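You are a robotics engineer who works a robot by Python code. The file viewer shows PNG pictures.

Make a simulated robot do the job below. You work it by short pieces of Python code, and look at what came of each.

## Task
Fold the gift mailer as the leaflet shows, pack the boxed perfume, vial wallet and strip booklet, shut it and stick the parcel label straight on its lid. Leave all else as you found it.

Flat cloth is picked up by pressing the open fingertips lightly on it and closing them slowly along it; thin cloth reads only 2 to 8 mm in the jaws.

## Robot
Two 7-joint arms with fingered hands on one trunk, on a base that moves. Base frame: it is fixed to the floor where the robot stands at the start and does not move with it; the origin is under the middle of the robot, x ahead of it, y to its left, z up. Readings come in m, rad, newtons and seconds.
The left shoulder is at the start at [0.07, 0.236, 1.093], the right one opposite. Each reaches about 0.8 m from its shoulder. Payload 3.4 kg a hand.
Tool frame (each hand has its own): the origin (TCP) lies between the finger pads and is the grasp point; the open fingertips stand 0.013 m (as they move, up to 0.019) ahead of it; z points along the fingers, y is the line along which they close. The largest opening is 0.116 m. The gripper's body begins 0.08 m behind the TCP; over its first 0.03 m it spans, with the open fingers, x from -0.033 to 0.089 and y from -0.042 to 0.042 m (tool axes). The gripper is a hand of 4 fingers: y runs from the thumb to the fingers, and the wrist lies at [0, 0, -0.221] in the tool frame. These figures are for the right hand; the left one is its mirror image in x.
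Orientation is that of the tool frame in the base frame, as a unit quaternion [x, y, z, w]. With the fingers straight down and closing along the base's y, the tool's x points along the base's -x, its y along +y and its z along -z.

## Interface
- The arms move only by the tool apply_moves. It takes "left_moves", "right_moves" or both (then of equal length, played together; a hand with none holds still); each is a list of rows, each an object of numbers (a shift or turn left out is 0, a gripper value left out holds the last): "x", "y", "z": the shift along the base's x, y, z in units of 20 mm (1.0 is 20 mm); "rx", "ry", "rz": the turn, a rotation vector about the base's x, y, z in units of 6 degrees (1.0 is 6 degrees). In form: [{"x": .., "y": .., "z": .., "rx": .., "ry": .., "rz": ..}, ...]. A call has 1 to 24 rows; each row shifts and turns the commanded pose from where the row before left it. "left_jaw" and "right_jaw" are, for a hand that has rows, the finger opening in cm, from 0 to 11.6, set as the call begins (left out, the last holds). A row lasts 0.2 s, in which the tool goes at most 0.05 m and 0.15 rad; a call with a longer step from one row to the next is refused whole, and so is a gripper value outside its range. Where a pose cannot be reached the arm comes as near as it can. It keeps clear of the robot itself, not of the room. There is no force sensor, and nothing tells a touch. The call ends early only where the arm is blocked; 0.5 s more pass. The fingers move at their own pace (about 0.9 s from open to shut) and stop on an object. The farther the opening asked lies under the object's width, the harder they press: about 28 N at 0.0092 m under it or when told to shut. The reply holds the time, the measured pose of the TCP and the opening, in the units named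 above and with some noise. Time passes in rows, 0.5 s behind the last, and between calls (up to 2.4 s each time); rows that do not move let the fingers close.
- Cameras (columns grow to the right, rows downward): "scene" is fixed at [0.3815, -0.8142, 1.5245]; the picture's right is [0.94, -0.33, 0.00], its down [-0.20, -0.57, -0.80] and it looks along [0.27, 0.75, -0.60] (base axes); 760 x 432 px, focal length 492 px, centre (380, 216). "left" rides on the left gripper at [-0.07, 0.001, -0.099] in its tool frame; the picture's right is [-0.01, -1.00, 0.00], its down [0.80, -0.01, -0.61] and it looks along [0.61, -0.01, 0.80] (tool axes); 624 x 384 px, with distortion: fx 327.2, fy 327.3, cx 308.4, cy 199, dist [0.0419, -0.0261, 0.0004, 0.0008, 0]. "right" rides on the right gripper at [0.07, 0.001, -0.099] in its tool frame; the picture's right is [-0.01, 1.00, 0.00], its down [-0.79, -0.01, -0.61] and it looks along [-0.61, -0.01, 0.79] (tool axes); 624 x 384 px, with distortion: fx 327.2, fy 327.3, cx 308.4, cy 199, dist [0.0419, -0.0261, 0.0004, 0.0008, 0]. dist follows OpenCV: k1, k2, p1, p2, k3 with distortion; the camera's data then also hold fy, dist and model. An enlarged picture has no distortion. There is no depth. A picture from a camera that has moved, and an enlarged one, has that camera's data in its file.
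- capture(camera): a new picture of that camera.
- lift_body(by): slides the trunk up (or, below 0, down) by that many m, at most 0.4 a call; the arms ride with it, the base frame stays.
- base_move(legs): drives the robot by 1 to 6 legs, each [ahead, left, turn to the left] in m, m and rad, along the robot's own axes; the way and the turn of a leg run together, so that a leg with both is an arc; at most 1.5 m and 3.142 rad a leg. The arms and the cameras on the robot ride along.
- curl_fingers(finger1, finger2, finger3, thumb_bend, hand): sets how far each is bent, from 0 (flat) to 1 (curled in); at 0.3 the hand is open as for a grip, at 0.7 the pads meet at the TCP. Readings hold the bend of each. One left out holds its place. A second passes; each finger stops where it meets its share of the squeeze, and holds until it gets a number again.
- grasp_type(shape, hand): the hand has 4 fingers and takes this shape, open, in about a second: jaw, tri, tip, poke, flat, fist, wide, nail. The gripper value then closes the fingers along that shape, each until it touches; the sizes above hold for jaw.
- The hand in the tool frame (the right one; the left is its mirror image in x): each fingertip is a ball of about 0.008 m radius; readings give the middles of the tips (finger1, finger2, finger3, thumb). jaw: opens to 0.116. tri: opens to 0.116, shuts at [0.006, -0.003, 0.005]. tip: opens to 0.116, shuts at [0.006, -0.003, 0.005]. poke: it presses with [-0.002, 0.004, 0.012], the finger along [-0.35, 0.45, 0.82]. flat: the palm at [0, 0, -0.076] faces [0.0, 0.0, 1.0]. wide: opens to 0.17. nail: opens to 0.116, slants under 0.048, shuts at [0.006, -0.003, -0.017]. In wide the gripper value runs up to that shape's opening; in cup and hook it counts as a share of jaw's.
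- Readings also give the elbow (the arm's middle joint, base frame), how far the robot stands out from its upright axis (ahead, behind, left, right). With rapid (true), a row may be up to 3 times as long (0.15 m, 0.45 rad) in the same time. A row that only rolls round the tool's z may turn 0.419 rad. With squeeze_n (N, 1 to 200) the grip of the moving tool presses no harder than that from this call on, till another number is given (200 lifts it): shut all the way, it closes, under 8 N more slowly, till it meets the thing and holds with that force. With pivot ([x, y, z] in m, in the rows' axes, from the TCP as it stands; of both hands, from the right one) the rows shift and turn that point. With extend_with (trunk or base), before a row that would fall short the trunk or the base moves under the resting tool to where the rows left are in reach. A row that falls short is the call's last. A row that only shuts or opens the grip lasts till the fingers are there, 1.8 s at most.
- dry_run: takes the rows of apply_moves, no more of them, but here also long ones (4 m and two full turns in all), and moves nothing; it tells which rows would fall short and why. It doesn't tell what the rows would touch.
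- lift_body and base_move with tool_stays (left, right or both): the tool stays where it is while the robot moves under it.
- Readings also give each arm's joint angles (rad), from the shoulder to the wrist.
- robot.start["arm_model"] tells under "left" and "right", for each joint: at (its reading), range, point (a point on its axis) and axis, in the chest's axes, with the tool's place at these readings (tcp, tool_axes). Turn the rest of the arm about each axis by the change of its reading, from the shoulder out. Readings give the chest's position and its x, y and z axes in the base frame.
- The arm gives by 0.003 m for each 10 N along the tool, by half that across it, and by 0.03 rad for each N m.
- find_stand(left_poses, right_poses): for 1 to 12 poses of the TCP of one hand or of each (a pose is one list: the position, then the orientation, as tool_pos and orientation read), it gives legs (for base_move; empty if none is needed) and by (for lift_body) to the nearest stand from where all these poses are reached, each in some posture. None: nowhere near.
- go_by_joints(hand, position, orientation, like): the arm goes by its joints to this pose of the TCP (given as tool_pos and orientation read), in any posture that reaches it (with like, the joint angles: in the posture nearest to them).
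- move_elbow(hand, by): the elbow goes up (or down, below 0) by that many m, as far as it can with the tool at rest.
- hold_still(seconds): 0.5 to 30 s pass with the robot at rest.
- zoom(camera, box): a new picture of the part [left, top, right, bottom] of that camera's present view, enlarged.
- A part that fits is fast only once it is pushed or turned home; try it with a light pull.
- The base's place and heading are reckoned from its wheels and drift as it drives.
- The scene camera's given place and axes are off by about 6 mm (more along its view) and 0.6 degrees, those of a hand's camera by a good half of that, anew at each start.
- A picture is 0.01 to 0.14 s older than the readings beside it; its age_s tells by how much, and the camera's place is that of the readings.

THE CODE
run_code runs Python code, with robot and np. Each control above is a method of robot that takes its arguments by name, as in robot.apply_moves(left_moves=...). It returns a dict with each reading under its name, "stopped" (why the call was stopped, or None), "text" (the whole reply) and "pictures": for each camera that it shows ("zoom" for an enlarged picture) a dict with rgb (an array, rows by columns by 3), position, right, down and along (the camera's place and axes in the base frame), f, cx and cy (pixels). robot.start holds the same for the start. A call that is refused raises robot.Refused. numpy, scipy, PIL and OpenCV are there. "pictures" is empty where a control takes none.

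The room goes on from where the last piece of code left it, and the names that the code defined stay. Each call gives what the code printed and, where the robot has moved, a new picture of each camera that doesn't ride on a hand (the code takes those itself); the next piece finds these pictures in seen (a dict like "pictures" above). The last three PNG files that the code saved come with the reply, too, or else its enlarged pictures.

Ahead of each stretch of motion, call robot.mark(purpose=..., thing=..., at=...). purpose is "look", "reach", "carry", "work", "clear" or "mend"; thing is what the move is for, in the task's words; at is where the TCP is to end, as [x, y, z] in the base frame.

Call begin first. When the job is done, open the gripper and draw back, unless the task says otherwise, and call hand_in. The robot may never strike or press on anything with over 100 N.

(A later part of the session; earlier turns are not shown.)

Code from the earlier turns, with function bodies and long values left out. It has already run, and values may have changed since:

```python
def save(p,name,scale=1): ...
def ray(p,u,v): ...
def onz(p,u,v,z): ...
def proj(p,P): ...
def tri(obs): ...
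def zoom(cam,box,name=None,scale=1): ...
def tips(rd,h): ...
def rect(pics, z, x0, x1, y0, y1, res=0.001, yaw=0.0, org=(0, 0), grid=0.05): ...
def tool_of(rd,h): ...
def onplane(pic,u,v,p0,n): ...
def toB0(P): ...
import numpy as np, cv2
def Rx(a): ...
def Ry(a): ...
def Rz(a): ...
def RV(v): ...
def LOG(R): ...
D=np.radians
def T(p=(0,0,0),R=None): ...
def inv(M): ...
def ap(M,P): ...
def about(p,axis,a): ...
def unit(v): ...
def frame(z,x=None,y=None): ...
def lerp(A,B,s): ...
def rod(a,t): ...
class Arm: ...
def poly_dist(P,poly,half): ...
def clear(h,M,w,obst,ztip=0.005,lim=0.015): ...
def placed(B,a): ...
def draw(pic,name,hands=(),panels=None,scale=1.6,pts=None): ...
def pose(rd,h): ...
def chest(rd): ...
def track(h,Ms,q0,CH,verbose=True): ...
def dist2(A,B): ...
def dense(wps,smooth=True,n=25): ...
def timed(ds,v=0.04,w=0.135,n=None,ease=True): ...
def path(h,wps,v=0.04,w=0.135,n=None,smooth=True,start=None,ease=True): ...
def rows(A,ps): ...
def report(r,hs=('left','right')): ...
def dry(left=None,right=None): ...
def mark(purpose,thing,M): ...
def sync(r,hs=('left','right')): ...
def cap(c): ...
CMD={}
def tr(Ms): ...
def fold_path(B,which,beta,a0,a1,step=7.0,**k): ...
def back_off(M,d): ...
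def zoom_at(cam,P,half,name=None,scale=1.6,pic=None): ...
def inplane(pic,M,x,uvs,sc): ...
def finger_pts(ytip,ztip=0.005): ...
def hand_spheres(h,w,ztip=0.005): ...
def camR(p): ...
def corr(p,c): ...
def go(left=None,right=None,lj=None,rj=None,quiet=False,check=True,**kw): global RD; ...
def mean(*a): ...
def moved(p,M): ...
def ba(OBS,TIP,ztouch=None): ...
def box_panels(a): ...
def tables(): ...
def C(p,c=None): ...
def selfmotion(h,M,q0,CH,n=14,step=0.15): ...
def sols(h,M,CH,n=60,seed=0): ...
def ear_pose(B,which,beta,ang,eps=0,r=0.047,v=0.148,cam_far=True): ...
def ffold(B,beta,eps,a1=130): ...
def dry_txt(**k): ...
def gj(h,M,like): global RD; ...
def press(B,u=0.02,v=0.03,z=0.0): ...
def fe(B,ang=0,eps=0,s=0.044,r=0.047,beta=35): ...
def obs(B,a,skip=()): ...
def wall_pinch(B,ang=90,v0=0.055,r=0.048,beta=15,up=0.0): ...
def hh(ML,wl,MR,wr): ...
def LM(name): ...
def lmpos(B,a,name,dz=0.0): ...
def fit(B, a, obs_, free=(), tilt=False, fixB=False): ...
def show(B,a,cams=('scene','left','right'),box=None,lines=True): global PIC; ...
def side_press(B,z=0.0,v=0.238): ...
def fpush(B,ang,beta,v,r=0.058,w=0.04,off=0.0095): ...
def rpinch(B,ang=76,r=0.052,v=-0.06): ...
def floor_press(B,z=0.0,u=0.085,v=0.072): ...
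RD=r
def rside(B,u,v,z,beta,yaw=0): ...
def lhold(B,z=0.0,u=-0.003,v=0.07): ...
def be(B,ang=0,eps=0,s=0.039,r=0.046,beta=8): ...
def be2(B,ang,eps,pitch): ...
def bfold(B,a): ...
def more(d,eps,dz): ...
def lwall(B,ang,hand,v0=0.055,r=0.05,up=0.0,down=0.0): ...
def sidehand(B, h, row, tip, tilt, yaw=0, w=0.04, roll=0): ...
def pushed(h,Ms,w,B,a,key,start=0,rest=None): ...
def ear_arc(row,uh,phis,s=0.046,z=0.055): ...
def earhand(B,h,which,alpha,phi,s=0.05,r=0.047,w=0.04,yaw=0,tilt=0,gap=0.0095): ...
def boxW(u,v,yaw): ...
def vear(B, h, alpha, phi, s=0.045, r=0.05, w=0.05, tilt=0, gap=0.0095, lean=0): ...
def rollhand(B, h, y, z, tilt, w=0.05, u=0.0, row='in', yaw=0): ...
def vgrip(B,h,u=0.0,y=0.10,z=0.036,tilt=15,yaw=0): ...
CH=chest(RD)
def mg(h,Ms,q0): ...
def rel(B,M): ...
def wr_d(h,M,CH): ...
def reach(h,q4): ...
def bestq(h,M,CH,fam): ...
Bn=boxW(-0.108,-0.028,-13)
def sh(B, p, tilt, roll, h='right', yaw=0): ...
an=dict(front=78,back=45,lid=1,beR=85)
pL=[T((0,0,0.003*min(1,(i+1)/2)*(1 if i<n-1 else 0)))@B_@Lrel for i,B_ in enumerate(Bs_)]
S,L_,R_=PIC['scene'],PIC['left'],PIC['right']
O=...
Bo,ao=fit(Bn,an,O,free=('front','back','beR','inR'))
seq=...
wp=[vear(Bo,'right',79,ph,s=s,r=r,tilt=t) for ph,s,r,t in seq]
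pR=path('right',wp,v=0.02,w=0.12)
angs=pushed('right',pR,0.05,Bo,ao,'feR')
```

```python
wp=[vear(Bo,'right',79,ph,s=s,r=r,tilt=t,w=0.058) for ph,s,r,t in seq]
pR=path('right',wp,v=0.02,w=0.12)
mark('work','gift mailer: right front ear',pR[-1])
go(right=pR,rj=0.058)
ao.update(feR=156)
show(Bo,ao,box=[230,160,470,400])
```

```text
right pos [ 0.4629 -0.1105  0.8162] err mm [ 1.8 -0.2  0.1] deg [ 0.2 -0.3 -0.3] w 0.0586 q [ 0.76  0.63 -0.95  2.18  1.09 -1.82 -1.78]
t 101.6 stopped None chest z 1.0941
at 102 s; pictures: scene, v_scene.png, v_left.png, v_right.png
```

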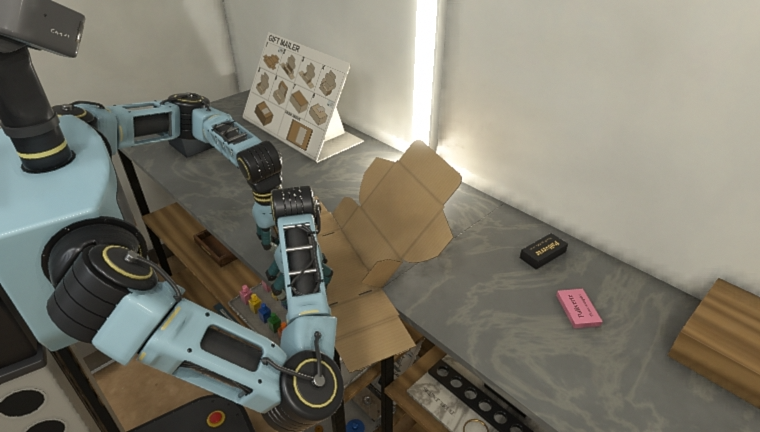

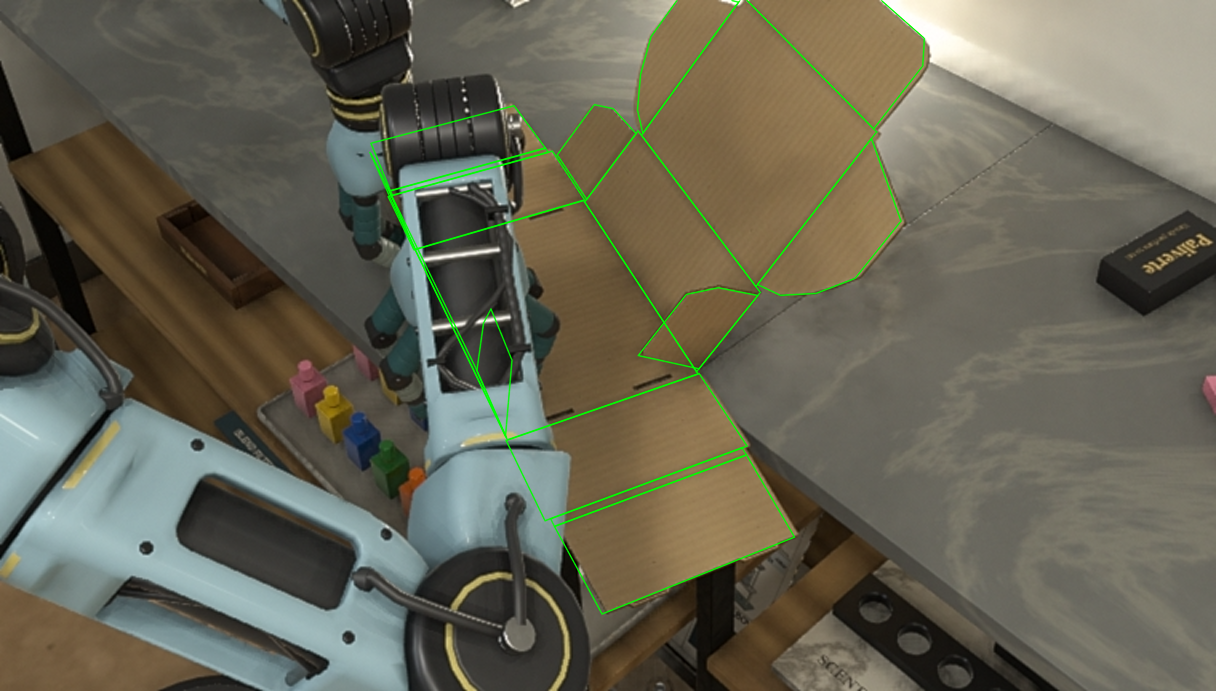

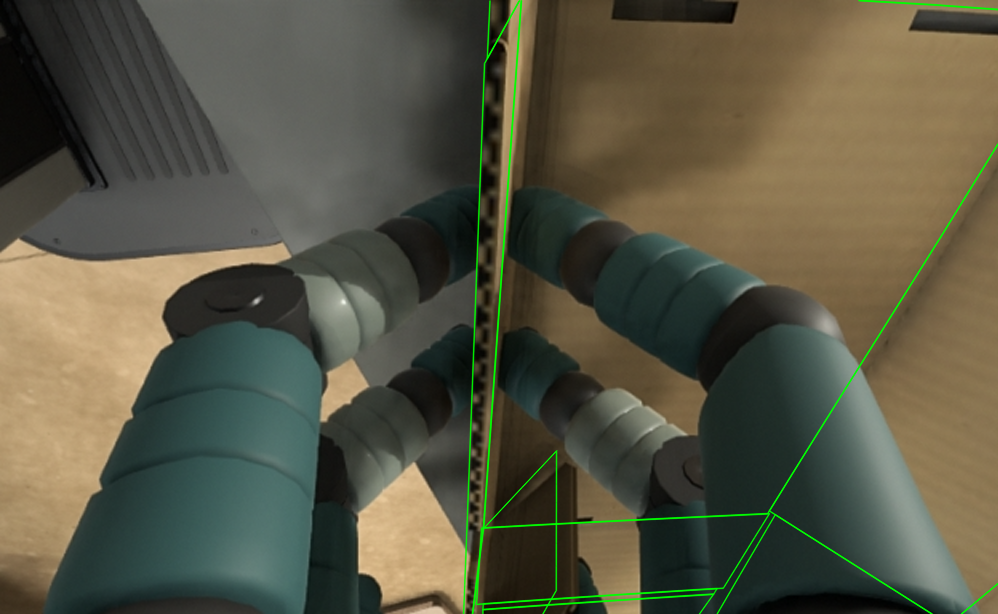

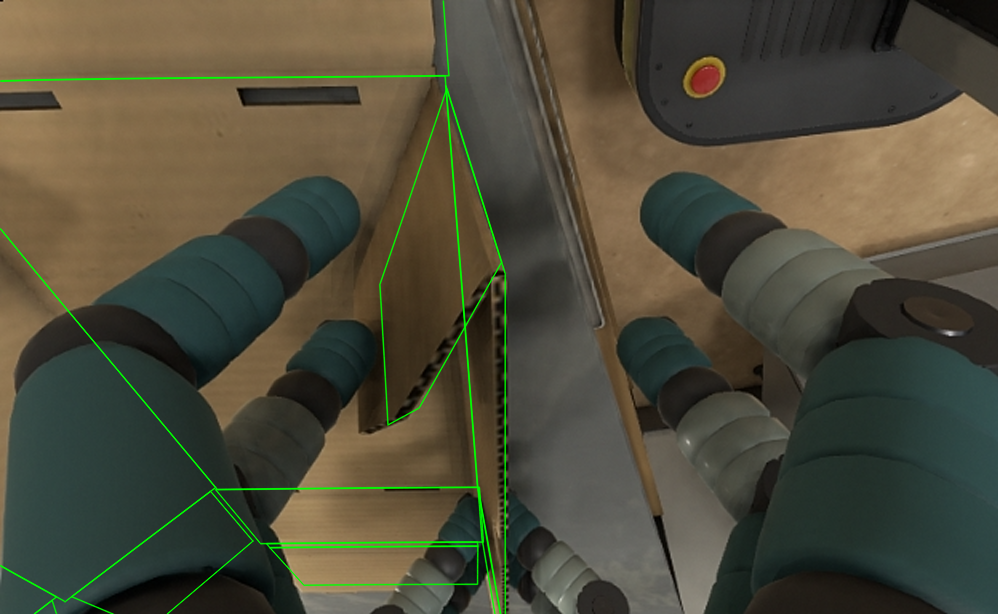

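```python
Rp=Bo@T((-0.0822,-0.078,0.049),Ry(D(-6))@frame((0,np.sin(D(5)),-np.cos(D(5))),x=(0,-1,0)))
print(rel(Bo,Rp),hh(CMD['left'],0.003,Rp,0.006))
pR=path('right',[Rp],v=0.008,ease=False); print(len(pR))
mark('work','gift mailer: right front ear and front wall',Rp)
go(right=list(pR)+[Rp]*3,rj=0.0,squeeze_n=25)
print(RD['right_fingertips'],RD['right_bend'])
ao.update(feR=177)
show(Bo,ao,box=[230,160,470,400],cams=('left','right'))
```

```text
[-0.082 -0.078  0.049] z[ 0.1   0.09 -0.99] (41, 'pod', 'pod')
2
right pos [ 0.4692 -0.0993  0.8096] err mm [-0.   0.2  0.1] deg [0.2 0.4 0.3] w 0.0178 q [ 0.84  0.6  -1.08  2.18  0.99 -1.8  -1.72]
t 104.2 stopped None chest z 1.0938
[[0.0191, 0.0003, 0.0017], [-0.019, 0.0036, 0.0026], [-0.0194, -0.0273, 0.0033], [0.0186, -0.0155, 0.0028]] [0.73, 0.73, 0.57, 0.63]
at 104 s; pictures: scene, v_left.png, v_right.png
```

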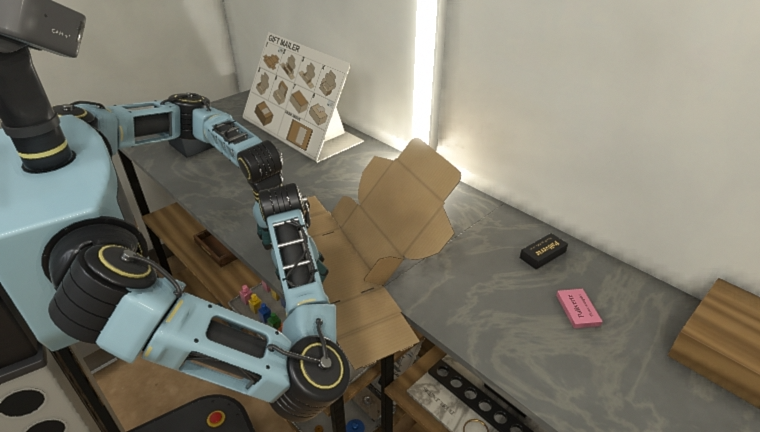

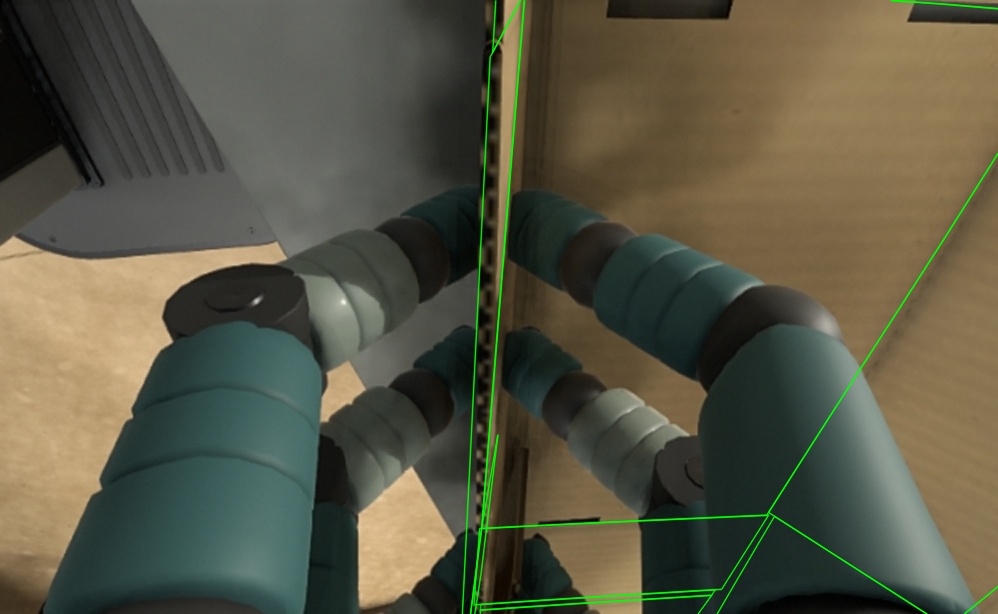

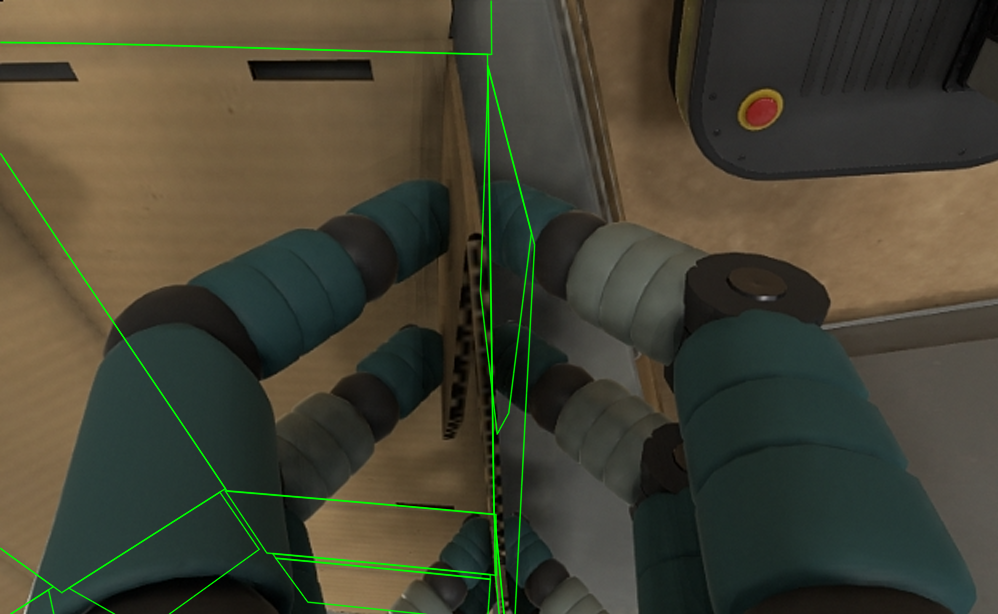

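```python
r=robot.capture(camera='right'); print(r['text'][:1200])
show(Bo,ao,box=[230,160,470,400],lines=False)
```

```text
taken
at 104 s; pictures: v_scene.png, v_left.png, v_right.png
```

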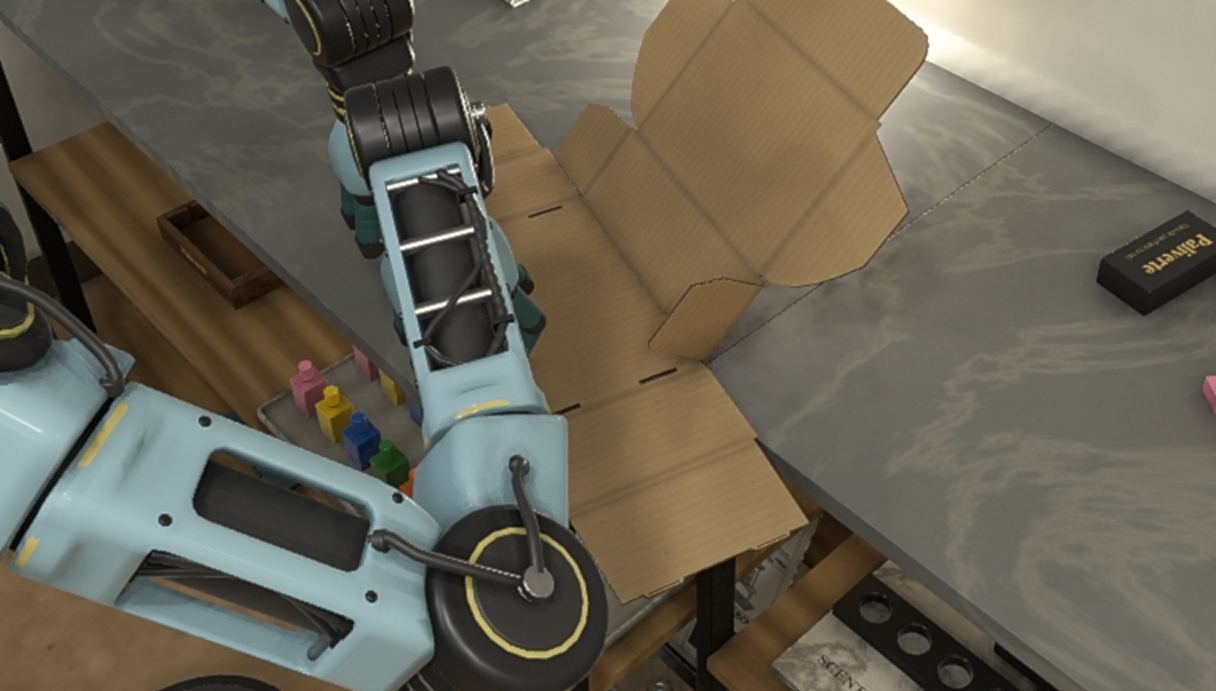

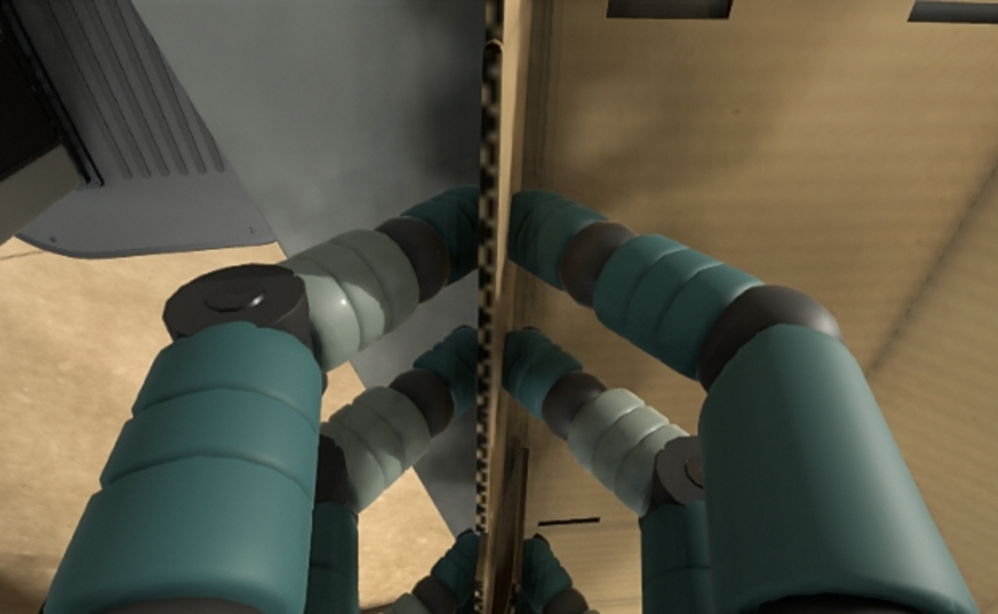

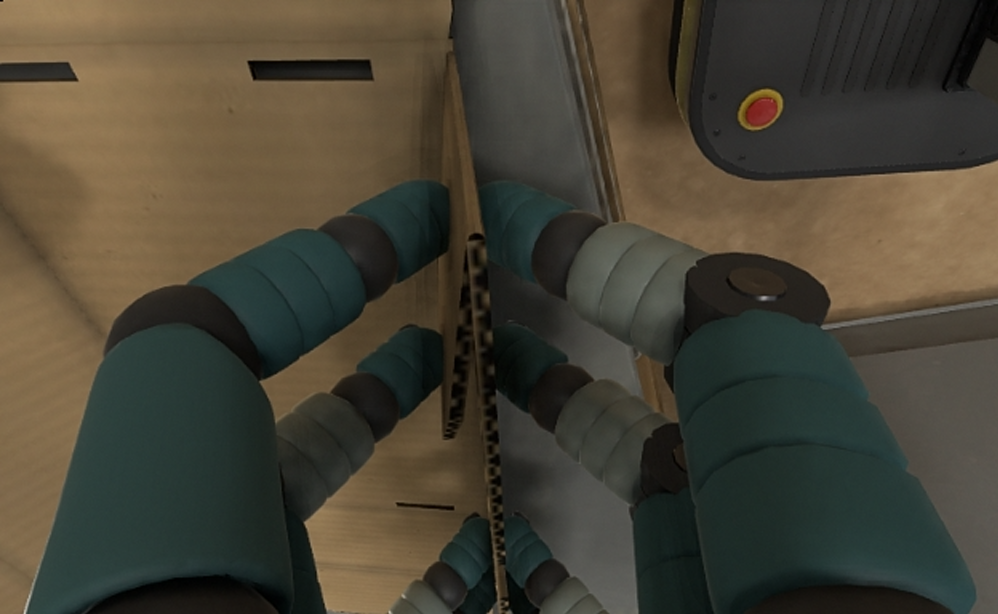

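```python
S,L_,R_=PIC['scene'],PIC['left'],PIC['right']
O=[(S,1.6,'slotBL',(545,212)),(S,1.6,'slotBR',(658,376)),(S,1.6,'inBL',(507,103)),(S,1.6,'inBR',(810,521)),(S,1.6,'inFR',(622,602)),(S,1.6,'lidTopR',(879,122)),(S,1.6,'beAR',(692,285)),(S,1.6,'beBR',(722,279)),(S,1.6,'beLowR',(649,345)),
   (R_,1.6,'slotFR',(311,70)),(R_,1.6,'slotFL',(425,506)),(R_,1.6,'frontTopR',(476,238)),(L_,1.6,'slotFR',(569,521)),(L_,1.6,'frontTopL',(493,45))]
Bp,ap_=fit(Bo,ao,O,free=('front','back','beR'))
ap_['feR']=173
print(rel(Bp,CMD['right']),rel(Bp,CMD['left']))
al=ap_['front']
seqL=[(-17,.048,.062,14),(-8,.048,.056,14),(15,.048,.056,14),(50,.048,.055,12),(90,.047,.052,10),(128,.048,.049,8),(158,.052,.047,6)]
wp=[vear(Bp,'left',al,ph,s=s,r=r,tilt=t,w=0.058) for ph,s,r,t in seqL]
hop1=Bp@T((0,0.025,0.03))@inv(Bp)@CMD['left']
hop2=Bp@T((-0.115,0.14,0.106),(inv(Bp)@wp[0])[:3,:3])
hop3=T((0,0,0.03))@wp[0]
pL=[CMD['left']]+path('left',[hop1,hop2,hop3]+wp,v=0.022,w=0.12); print(len(pL))
angs=[0]*8+pushed('left',pL[8:],0.058,Bp,ap_,'feL')
for M,an_ in zip(pL,angs): print(rel(Bp,M),round(wr_d('left',M,CH),3),an_,clear('left',M,0.058,obs(Bp,dict(ap_,feL=an_))),hh(M,0.058,CMD['right'],0.006)[0])
print(dry_txt(left=pL))
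```

```text
box W [-0.1064 -0.0297  0.7605] yaw -13.5 tilt [-0.  0.] {'front': 77.9, 'back': 48.8, 'lid': 1.0, 'beR': 81.7, 'inR': -0.9, 'feR': 177.0}
resid mm {'slotBL': 1.2, 'slotBR': 1.0, 'inBL': 0.2, 'inBR': 1.5, 'inFR': 1.4, 'lidTopR': 1.5, 'beAR': 0.8, 'beBR': 1.7, 'beLowR': 0.9, 'slotFR': 1.7, 'slotFL': 0.7, 'frontTopR': 0.2, 'frontTopL': 2.6}
[-0.09  -0.077  0.049] z[ 0.11  0.08 -0.99] [-0.088  0.057  0.051] z[ 0.09  0.   -1.  ]
18
[-0.088  0.057  0.051] z[ 0.09  0.   -1.  ] 0.352 0 [] 41
[-0.087  0.064  0.061] z[ 0.09  0.   -1.  ] 0.348 0 [] 49
[-0.088  0.078  0.077] z[ 0.09  0.   -1.  ] 0.34 0 [] 64
[-0.091  0.095  0.089] z[ 0.07 -0.03 -1.  ] 0.33 0 [] 87
[-0.098  0.113  0.099] z[ 0.04 -0.13 -0.99] 0.319 0 [] 118
[-0.109  0.13   0.105] z[ 0.01 -0.22 -0.97] 0.31 0 [] 148
[-0.121  0.148  0.105] z[ 0.   -0.24 -0.97] 0.298 0 [] 164
[-0.135  0.163  0.1  ] z[-0.   -0.24 -0.97] 0.284 0 [] 179
[-0.147  0.175  0.088] z[-0.   -0.24 -0.97] 0.274 0 [] 191
[-0.147  0.175  0.067] z[-0.   -0.24 -0.97] 0.277 0 [('feL', 'f+1-1_2', 9)] 188
[-0.137  0.178  0.053] z[-0.   -0.24 -0.97] 0.29 6 [('feL', 'f+1-1_1', 0)] 190
[-0.117  0.18   0.058] z[ 0.   -0.24 -0.97] 0.309 28 [('feL', 'f+1-1_1', 1)] 192
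[-0.097  0.172  0.062] z[ 0.   -0.21 -0.98] 0.326 48 [('feL', 'f+1-1_2', 0)] 181
[-0.082  0.157  0.063] z[ 0.   -0.19 -0.98] 0.341 70 [('feL', 'f+1-1_2', 0)] 164
[-0.077  0.137  0.064] z[-0.   -0.17 -0.99] 0.347 70 [('feL', 'f+1-1_1', 1)] 141
[-0.078  0.116  0.062] z[ 0.   -0.15 -0.99] 0.349 76 [('feL', 'f-1-1_1', 1)] 118
[-0.085  0.096  0.059] z[-0.   -0.12 -0.99] 0.348 102 [('feL', 'f-1-1_2', 0)] 95
[-0.094  0.087  0.056] z[ 0.   -0.1  -0.99] 0.344 124 [('feL', 'f-1-1_2', 0)] 83
every row is in reach
at 104 s; pictures: scene
```

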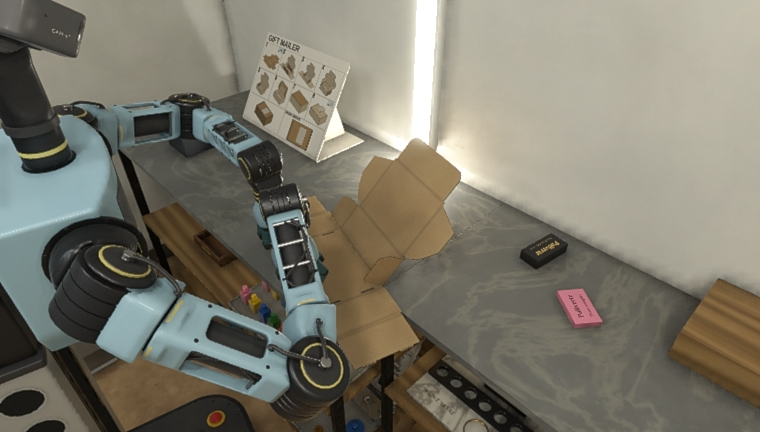

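```python
Rh=T((0,0,-0.003))@CMD['right']
mark('work','gift mailer: left front ear',pL[-1])
go(left=pL,right=[Rh],lj=0.058)
print(RD['right_fingertips'])
ap_.update(feL=155)
show(Bp,ap_,box=[230,160,470,400])
```

```text
left pos [0.4429 0.0611 0.8163] err mm [ 0.5 -1.3 -0.6] deg [ 0.2 -0.2  0.1] w 0.0571 q [ 1.21  0.73 -1.38  2.08  1.33 -1.55 -1.89]
right pos [ 0.4695 -0.0997  0.8075] err mm [ 0.3 -0.2  1. ] deg [0.  0.2 0.1] w 0.0159 q [ 0.84  0.6  -1.09  2.17  0.98 -1.79 -1.72]
t 109.5 stopped None chest z 1.0954
[[0.0191, 0.0003, 0.0017], [-0.0175, 0.0013, 0.0032], [-0.0189, -0.0196, 0.0014], [0.02, -0.0137, 0.002]]
at 109 s; pictures: scene, v_scene.png, v_left.png, v_right.png
```

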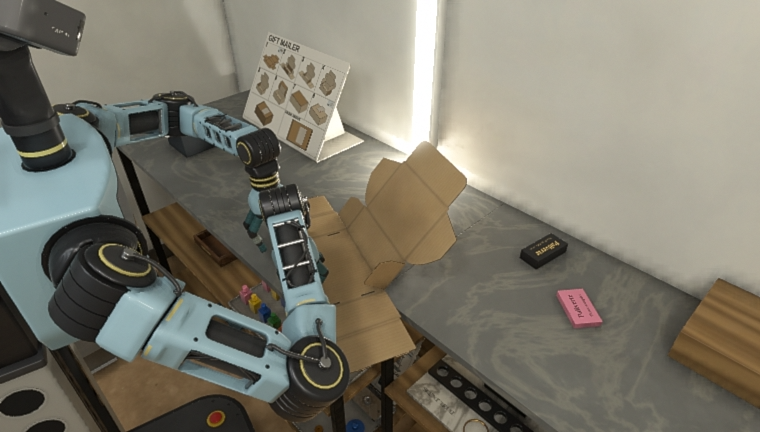

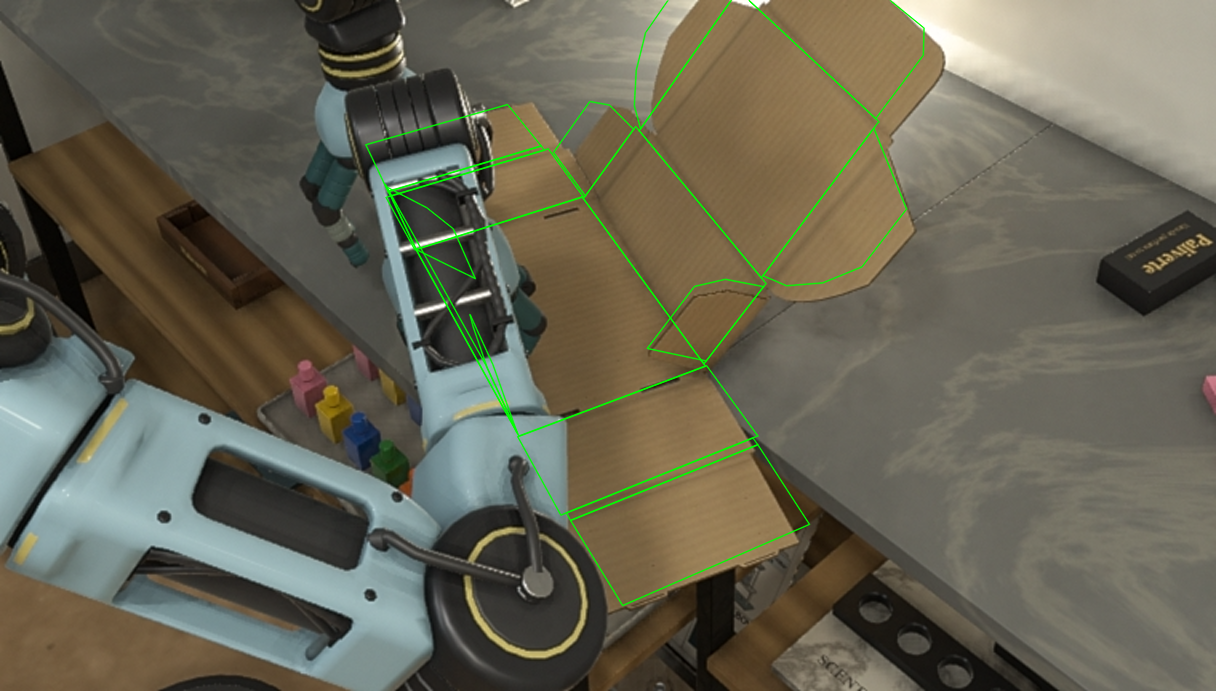

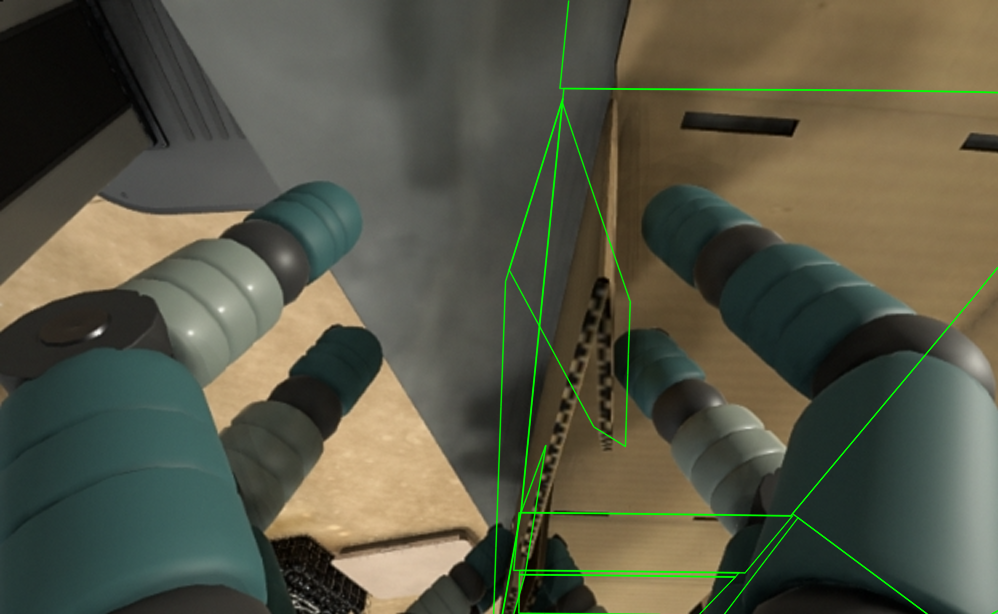

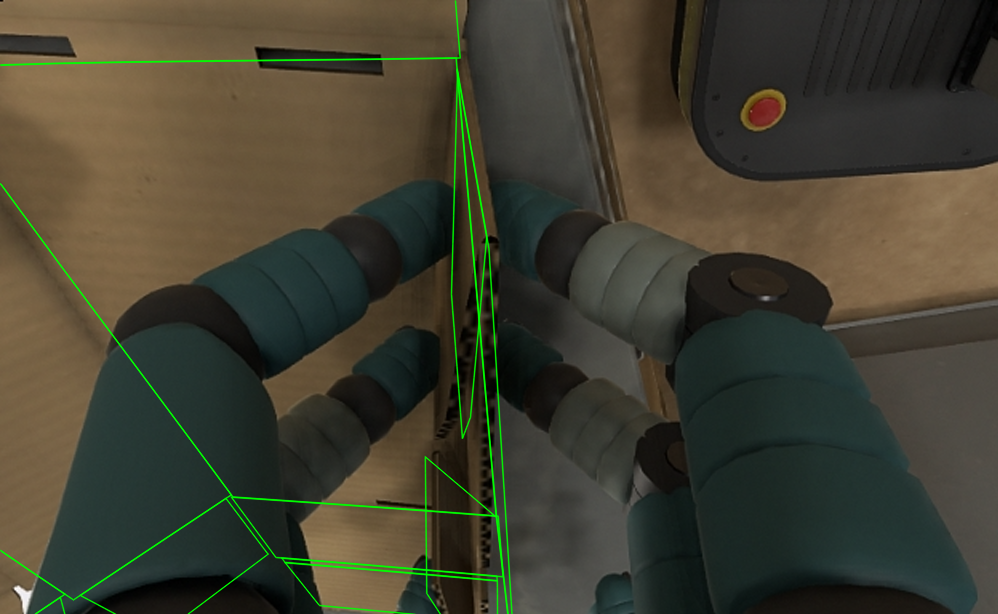

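```python
S,L_,R_=PIC['scene'],PIC['left'],PIC['right']
O=[(S,1.6,'slotBL',(561,213)),(S,1.6,'slotBR',(660,385)),(S,1.6,'inBL',(532,103)),(S,1.6,'inBR',(798,540)),(S,1.6,'lidTopR',(891,140)),(S,1.6,'beAR',(695,296)),(S,1.6,'beLowR',(650,354)),
   (R_,1.6,'slotFR',(320,61)),(R_,1.6,'slotFL',(404,503)),(R_,1.6,'frontTopR',(489,240)),(L_,1.6,'slotFL',(740,124)),(L_,1.6,'frontTopL',(601,280)),(L_,1.6,'feAL',(608,448))]
Bq,aq=fit(Bp,ap_,O,free=('front','back','beR','feL'))
aq2=dict(aq,feL=88)
for ph,al in ((-8,49),(0,49),(30,54),(60,58),(90,58),(115,56),(140,52),(152,50)):
    best=[]
    for yw in (0,10,20,30,40):
        for tl in (0,10,20):
            M=earhand(Bq,'left','back',al,ph,s=0.05,r=0.05,yaw=yw,tilt=tl)
            c=clear('left',M,0.04,obs(Bq,dict(aq2,back=al,beL=ph),skip=('beL',)),lim=0.03)
            e=clear('left',M,0.04,{'e':placed(Bq,dict(aq2,back=al,beL=ph))['beL']},lim=0.03)
            m=min(c,key=lambda x:x[2]) if c else ('','',30)
            best.append((min(m[2],hh(M,0.04,CMD['right'],0.01)[0]-15),yw,tl,m[0],e[0][2]))
    best.sort(reverse=True); print(ph,best[:7])
```

```text
box W [-0.1035 -0.0368  0.7605] yaw -17.3 tilt [ 0. -0.] {'front': 79.2, 'back': 48.5, 'lid': 1.0, 'beR': 80.8, 'inR': -0.9, 'feR': 173.0, 'feL': 164.8}
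resid mm {'slotBL': 1.7, 'slotBR': 0.9, 'inBL': 1.6, 'inBR': 1.4, 'lidTopR': 2.0, 'beAR': 1.1, 'beLowR': 0.8, 'slotFR': 3.2, 'slotFL': 1.8, 'frontTopR': 1.3, 'frontTopL': 1.2, 'feAL': 0.7}
-8 [(10, 40, 20, 'table', -10), (9, 30, 20, 'table', -7), (8, 40, 10, 'table', -9), (8, 20, 20, 'table', -4), (8, 10, 20, 'table', -2), (7, 30, 10, 'table', -7), (7, 20, 10, 'table', -3)]
0 [(14, 40, 20, 'table', -8), (14, 30, 20, 'table', -5), (13, 20, 20, 'table', -2), (12, 40, 10, 'table', -8), (12, 30, 10, 'table', -4), (12, 20, 10, 'table', -1), (12, 10, 20, 'table', -1)]
30 [(27, 40, 20, 'wingL', -1), (27, 40, 10, 'outL', -1), (27, 30, 20, 'wingL', 0), (27, 30, 10, 'outL', 0), (27, 20, 20, 'wingL', -1), (27, 10, 20, 'wingL', -2), (27, 0, 20, 'table', -3)]
60 [(30, 10, 20, '', -5), (30, 0, 20, '', -6), (30, 0, 10, '', -3), (29, 10, 10, 'feL', -3), (27, 20, 20, 'feL', -4), (27, 10, 0, 'feL', 0), (25, 20, 10, 'feL', -2)]
90 [(21, 40, 20, 'feL', -5), (18, 40, 10, 'feL', -3), (18, 0, 20, 'feL', -6), (17, 30, 20, 'feL', -6), (16, 0, 10, 'feL', -3), (15, 40, 0, 'feL', 0), (15, 20, 20, 'feL', -6)]
115 [(30, 40, 20, '', -6), (30, 40, 10, '', -3), (30, 30, 20, '', -6), (27, 30, 10, 'feL', -3), (24, 20, 20, 'feL', -6), (21, 20, 10, 'feL', -3), (21, 10, 20, 'feL', -6)]
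140 [(28, 40, 10, 'back', -3), (28, 30, 10, 'back', -3), (27, 30, 20, 'back', -6), (26, 40, 20, 'back', -6), (24, 20, 10, 'wingL', -3), (23, 30, 0, 'feL', 0), (21, 20, 0, 'feL', 0)]
152 [(22, 30, 0, 'back', 0), (21, 30, 10, 'back', -3), (20, 40, 10, 'back', -3), (19, 30, 20, 'back', -6), (18, 40, 20, 'back', -6), (18, 20, 0, 'back', 0), (16, 40, 0, 'feL', 0)]
at 109 s; pictures: none, as the robot has not moved
```

```python
qL=np.array(RD['left_joint angles'])
be0=earhand(Bq,'left','back',49,-10,s=0.05,r=0.051,yaw=14,tilt=12)
pre=back_off(earhand(Bq,'left','back',49,-14,s=0.05,r=0.053,yaw=14,tilt=14),0.045)
o1=Bq@T((0.008,0.02,0.03))@inv(Bq)@CMD['left']
o2=sh(Bq,(-0.06,0.15,0.125),70,160,'left')
o3=sh(Bq,(0.02,0.225,0.115),42,65,'left',yaw=8)
o4=sh(Bq,(0.075,0.235,0.08),26,-15,'left',yaw=8)
pL=path('left',[o1,o2,o3,o4,pre],v=0.028,w=0.26); print(len(pL))
for M in pL: print(rel(Bq,M),round(wr_d('left',M,CH),3),clear('left',M,0.04,obs(Bq,aq2)),hh(M,0.04,CMD['right'],0.006)[0])
sq=[(0,50,14,12),(30,54,12,10),(60,58,10,6),(90,58,13,6),(115,56,20,6),(138,52,26,6),(152,48,29,6)]
wp=[be0]+[earhand(Bq,'left','back',al,ph,s=0.05,r=0.05,yaw=yw,tilt=tl) for ph,al,yw,tl in sq]
pL2=path('left',wp,v=0.02,w=0.12,start=pre); print(len(pL2))
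print(dry_txt(left=pL)); print(dry_txt(left=pL+pL2))
o,qs=mg('left',pL+pL2,qL); print(o); print(np.round(qs[len(pL)-1],2),np.round(qs[-1],2))
```

```text
20
[-0.101  0.095  0.07 ] z[ 0.01 -0.1  -0.99] 0.343 [('front', 'f-1-1_2', 3), ('feL', 'f-1-1_2', -7)] 93
[-0.094  0.11   0.09 ] z[ 0.01 -0.11 -0.99] 0.345 [('feL', 'f-1-1_2', 9)] 111
[-0.082  0.126  0.108] z[ 0.   -0.17 -0.98] 0.354 [] 135
[-0.067  0.143  0.122] z[ 0.   -0.29 -0.96] 0.369 [] 147
[-0.049  0.161  0.125] z[-0.02 -0.4  -0.91] 0.397 [] 163
[-0.036  0.176  0.124] z[-0.04 -0.5  -0.87] 0.422 [] 180
[-0.025  0.188  0.123] z[-0.04 -0.58 -0.82] 0.441 [] 196
[-0.016  0.198  0.122] z[-0.03 -0.64 -0.76] 0.455 [] 212
[-0.008  0.207  0.121] z[ 0.   -0.69 -0.72] 0.465 [] 222
[0.001 0.214 0.119] z[ 0.04 -0.73 -0.68] 0.471 [] 230
[0.01  0.221 0.117] z[ 0.08 -0.74 -0.67] 0.477 [] 240
[0.022 0.226 0.114] z[ 0.11 -0.73 -0.67] 0.484 [] 252
[0.033 0.229 0.11 ] z[ 0.11 -0.74 -0.66] 0.496 [] 265
[0.041 0.232 0.105] z[ 0.11 -0.76 -0.64] 0.509 [] 272
[0.049 0.234 0.099] z[ 0.11 -0.8  -0.6 ] 0.522 [] 272
[0.057 0.235 0.092] z[ 0.12 -0.83 -0.55] 0.535 [] 273
[0.067 0.235 0.085] z[ 0.12 -0.87 -0.48] 0.551 [] 276
[0.081 0.231 0.076] z[ 0.11 -0.9  -0.41] 0.574 [] 280
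[0.096 0.211 0.067] z[ 0.05 -0.93 -0.37] 0.597 [] 272
[0.104 0.199 0.062] z[ 0.02 -0.94 -0.34] 0.612 [] 264
12
left hand would fall short: row 19, 20 (row 19: the arm is stretched; short by 0.017 m and 0.157 rad; the last pose is in reach with the trunk moved by -0.15 m; with extend_with the robot looks for a place from which the rows are 
left hand would fall short: row 10, 11 (row 10: the arm is stretched; short by 0.032 m and 0.279 rad; another posture of the arm reaches the last pose; with extend_with the robot looks for a place from which the rows are in reach)
['j4:0.44', 'j4:0.45', 'j4:0.48', 'j4:0.55', 'j6:0.58', 'j6:0.56', 'j6:0.54', 'j6:0.53', 'j6:0.53', 'j6:0.54', 'j6:0.55', 'j6:0.55', 'j6:0.54', 'j6:0.51', 'j6:0.49', 'j6:0.45', 'j6:0.41', 'j6:0.32', 'j6:0.27!', 'j6:0.25!', 'j6:0.26!', 'j6:0.29!', 'j6:0.31!', 'j6:0.31', 'j6:0.37', 'j6:0.41', 'j6:0.47', 'j6:0.55', 'j6:0.67', 'j6:0.77', 'j6:0.83', 'j2:0.84']
[ 1.05  0.33 -0.42  0.38  1.69 -1.76  0.49] [ 0.56  0.44 -0.49  1.44  1.63 -1.16  1.13]
at 109 s; pictures: scene
```

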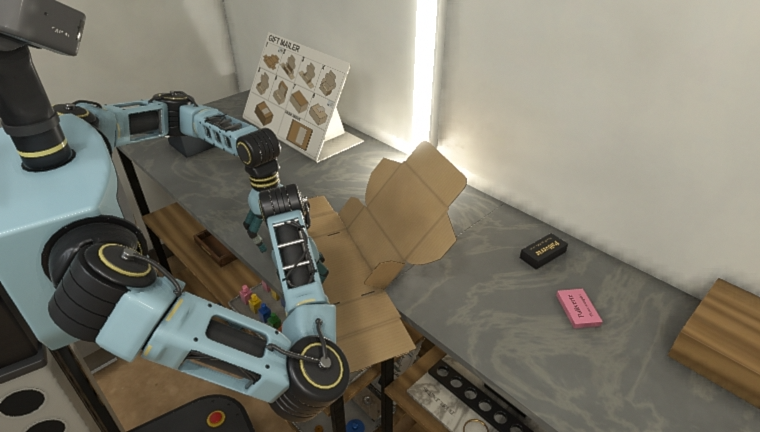

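```python
Bt=boxW(-0.128,-0.027,-10.5)
pre=back_off(earhand(Bt,'left','back',49,-14,s=0.05,r=0.053,yaw=24,tilt=8),0.042)
o1=Bq@T((0.008,0.02,0.032))@inv(Bq)@CMD['left']
o2=sh(Bq,(-0.07,0.15,0.128),70,160,'left')
o3=sh(Bt,(0.01,0.225,0.12),42,65,'left',yaw=12)
o4=sh(Bt,(0.068,0.235,0.088),28,-15,'left',yaw=14)
pL=path('left',[o1,o2,o3,o4,pre],v=0.028,w=0.27); n=len(pL); print(n)
Rrel=inv(Bq)@CMD['right']; Bt2=boxW(-0.128,-0.027,-9.5)
ss=np.clip((np.arange(1,n+1)-3)/(n-8),0,1); ss=ss*ss*(3-2*ss); Bs_=[lerp(Bq,Bt,s) for s in ss]
pR=[T((0,0,0.0025*(1 if 2<=i<n-3 else 0)))@lerp(Bq,Bt2,s)@Rrel for i,s in enumerate(ss)]
for M,B_,MR in zip(pL,Bs_,pR): print(rel(B_,M),round(wr_d('left',M,CH),3),clear('left',M,0.04,obs(B_,aq2)),hh(M,0.04,MR,0.006)[0])
print(dry_txt(left=pL,right=pR))
```

```text
20
[-0.101  0.094  0.07 ] z[ 0.01 -0.1  -0.99] 0.343 [('front', 'f-1-1_2', 3), ('feL', 'f-1-1_2', -7)] 93
[-0.095  0.109  0.092] z[ 0.01 -0.11 -0.99] 0.345 [('feL', 'f-1-1_2', 9)] 111
[-0.085  0.127  0.111] z[ 0.   -0.17 -0.98] 0.351 [] 135
[-0.072  0.145  0.126] z[ 0.   -0.31 -0.95] 0.364 [] 149
[-0.061  0.165  0.128] z[-0.03 -0.43 -0.9 ] 0.384 [] 165
[-0.053  0.179  0.127] z[-0.04 -0.53 -0.85] 0.398 [] 180
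[-0.044  0.191  0.127] z[-0.03 -0.61 -0.79] 0.407 [] 194
[-0.036  0.2    0.126] z[-0.   -0.67 -0.74] 0.41 [] 209
[-0.027  0.207  0.125] z[ 0.04 -0.72 -0.7 ] 0.409 [] 218
[-0.018  0.214  0.124] z[ 0.09 -0.74 -0.67] 0.405 [] 225
[-0.009  0.221  0.122] z[ 0.14 -0.74 -0.66] 0.399 [] 235
[0.003 0.227 0.119] z[ 0.17 -0.72 -0.67] 0.398 [] 247
[0.016 0.232 0.116] z[ 0.17 -0.72 -0.67] 0.407 [] 262
[0.029 0.234 0.111] z[ 0.17 -0.74 -0.65] 0.42 [] 270
[0.039 0.236 0.105] z[ 0.17 -0.77 -0.61] 0.434 [] 270
[0.05  0.237 0.099] z[ 0.19 -0.81 -0.56] 0.448 [] 271
[0.063 0.236 0.091] z[ 0.21 -0.84 -0.49] 0.464 [] 274
[0.078 0.225 0.08 ] z[ 0.22 -0.88 -0.43] 0.481 [] 272
[0.089 0.203 0.068] z[ 0.21 -0.89 -0.39] 0.492 [] 257
[0.096 0.189 0.062] z[ 0.21 -0.9  -0.37] 0.499 [('beL', 'f+1+1_2', 8)] 248
every row is in reach
at 109 s; pictures: scene
```

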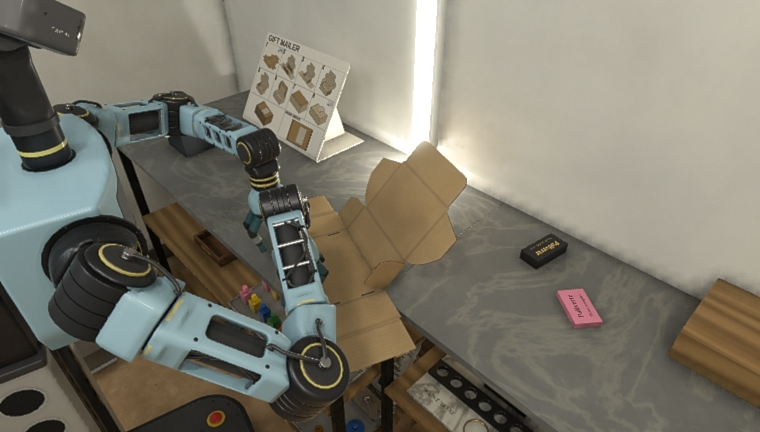

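```python
pre=back_off(earhand(Bt,'left','back',49,-14,s=0.05,r=0.053,yaw=24,tilt=8),0.055)
o1=Bq@T((0.016,0.02,0.032))@inv(Bq)@CMD['left']
pL=path('left',[o1,o2,o3,o4,pre],v=0.028,w=0.27); n=len(pL)
ss=np.clip((np.arange(1,n+1)-3)/(n-8),0,1); ss=ss*ss*(3-2*ss)
pR=[T((0,0,0.0025*(1 if 2<=i<n-3 else 0)))@lerp(Bq,Bt2,s)@Rrel for i,s in enumerate(ss)]
mark('reach','gift mailer: left back ear',pre)
go(left=pL,right=pR,lj=0.042,rapid=True)
show(Bt,aq2,box=[230,160,470,400])
```

```text
left pos [0.5819 0.1983 0.8277] err mm [ 2.  -0.8  0.7] deg [ 0.1  0.1 -0.3] w 0.0411 q [ 0.93  0.98 -1.21  1.3   2.57 -1.02  0.62]
right pos [ 0.4567 -0.1085  0.8064] err mm [ 1.9  1.3 -0.1] deg [-0.2 -0.  -0.2] w 0.0152 q [ 0.83  0.66 -1.1   2.24  1.01 -1.78 -1.82]
t 114.2 stopped None chest z 1.092
at 114 s; pictures: scene, v_scene.png, v_left.png, v_right.png
```

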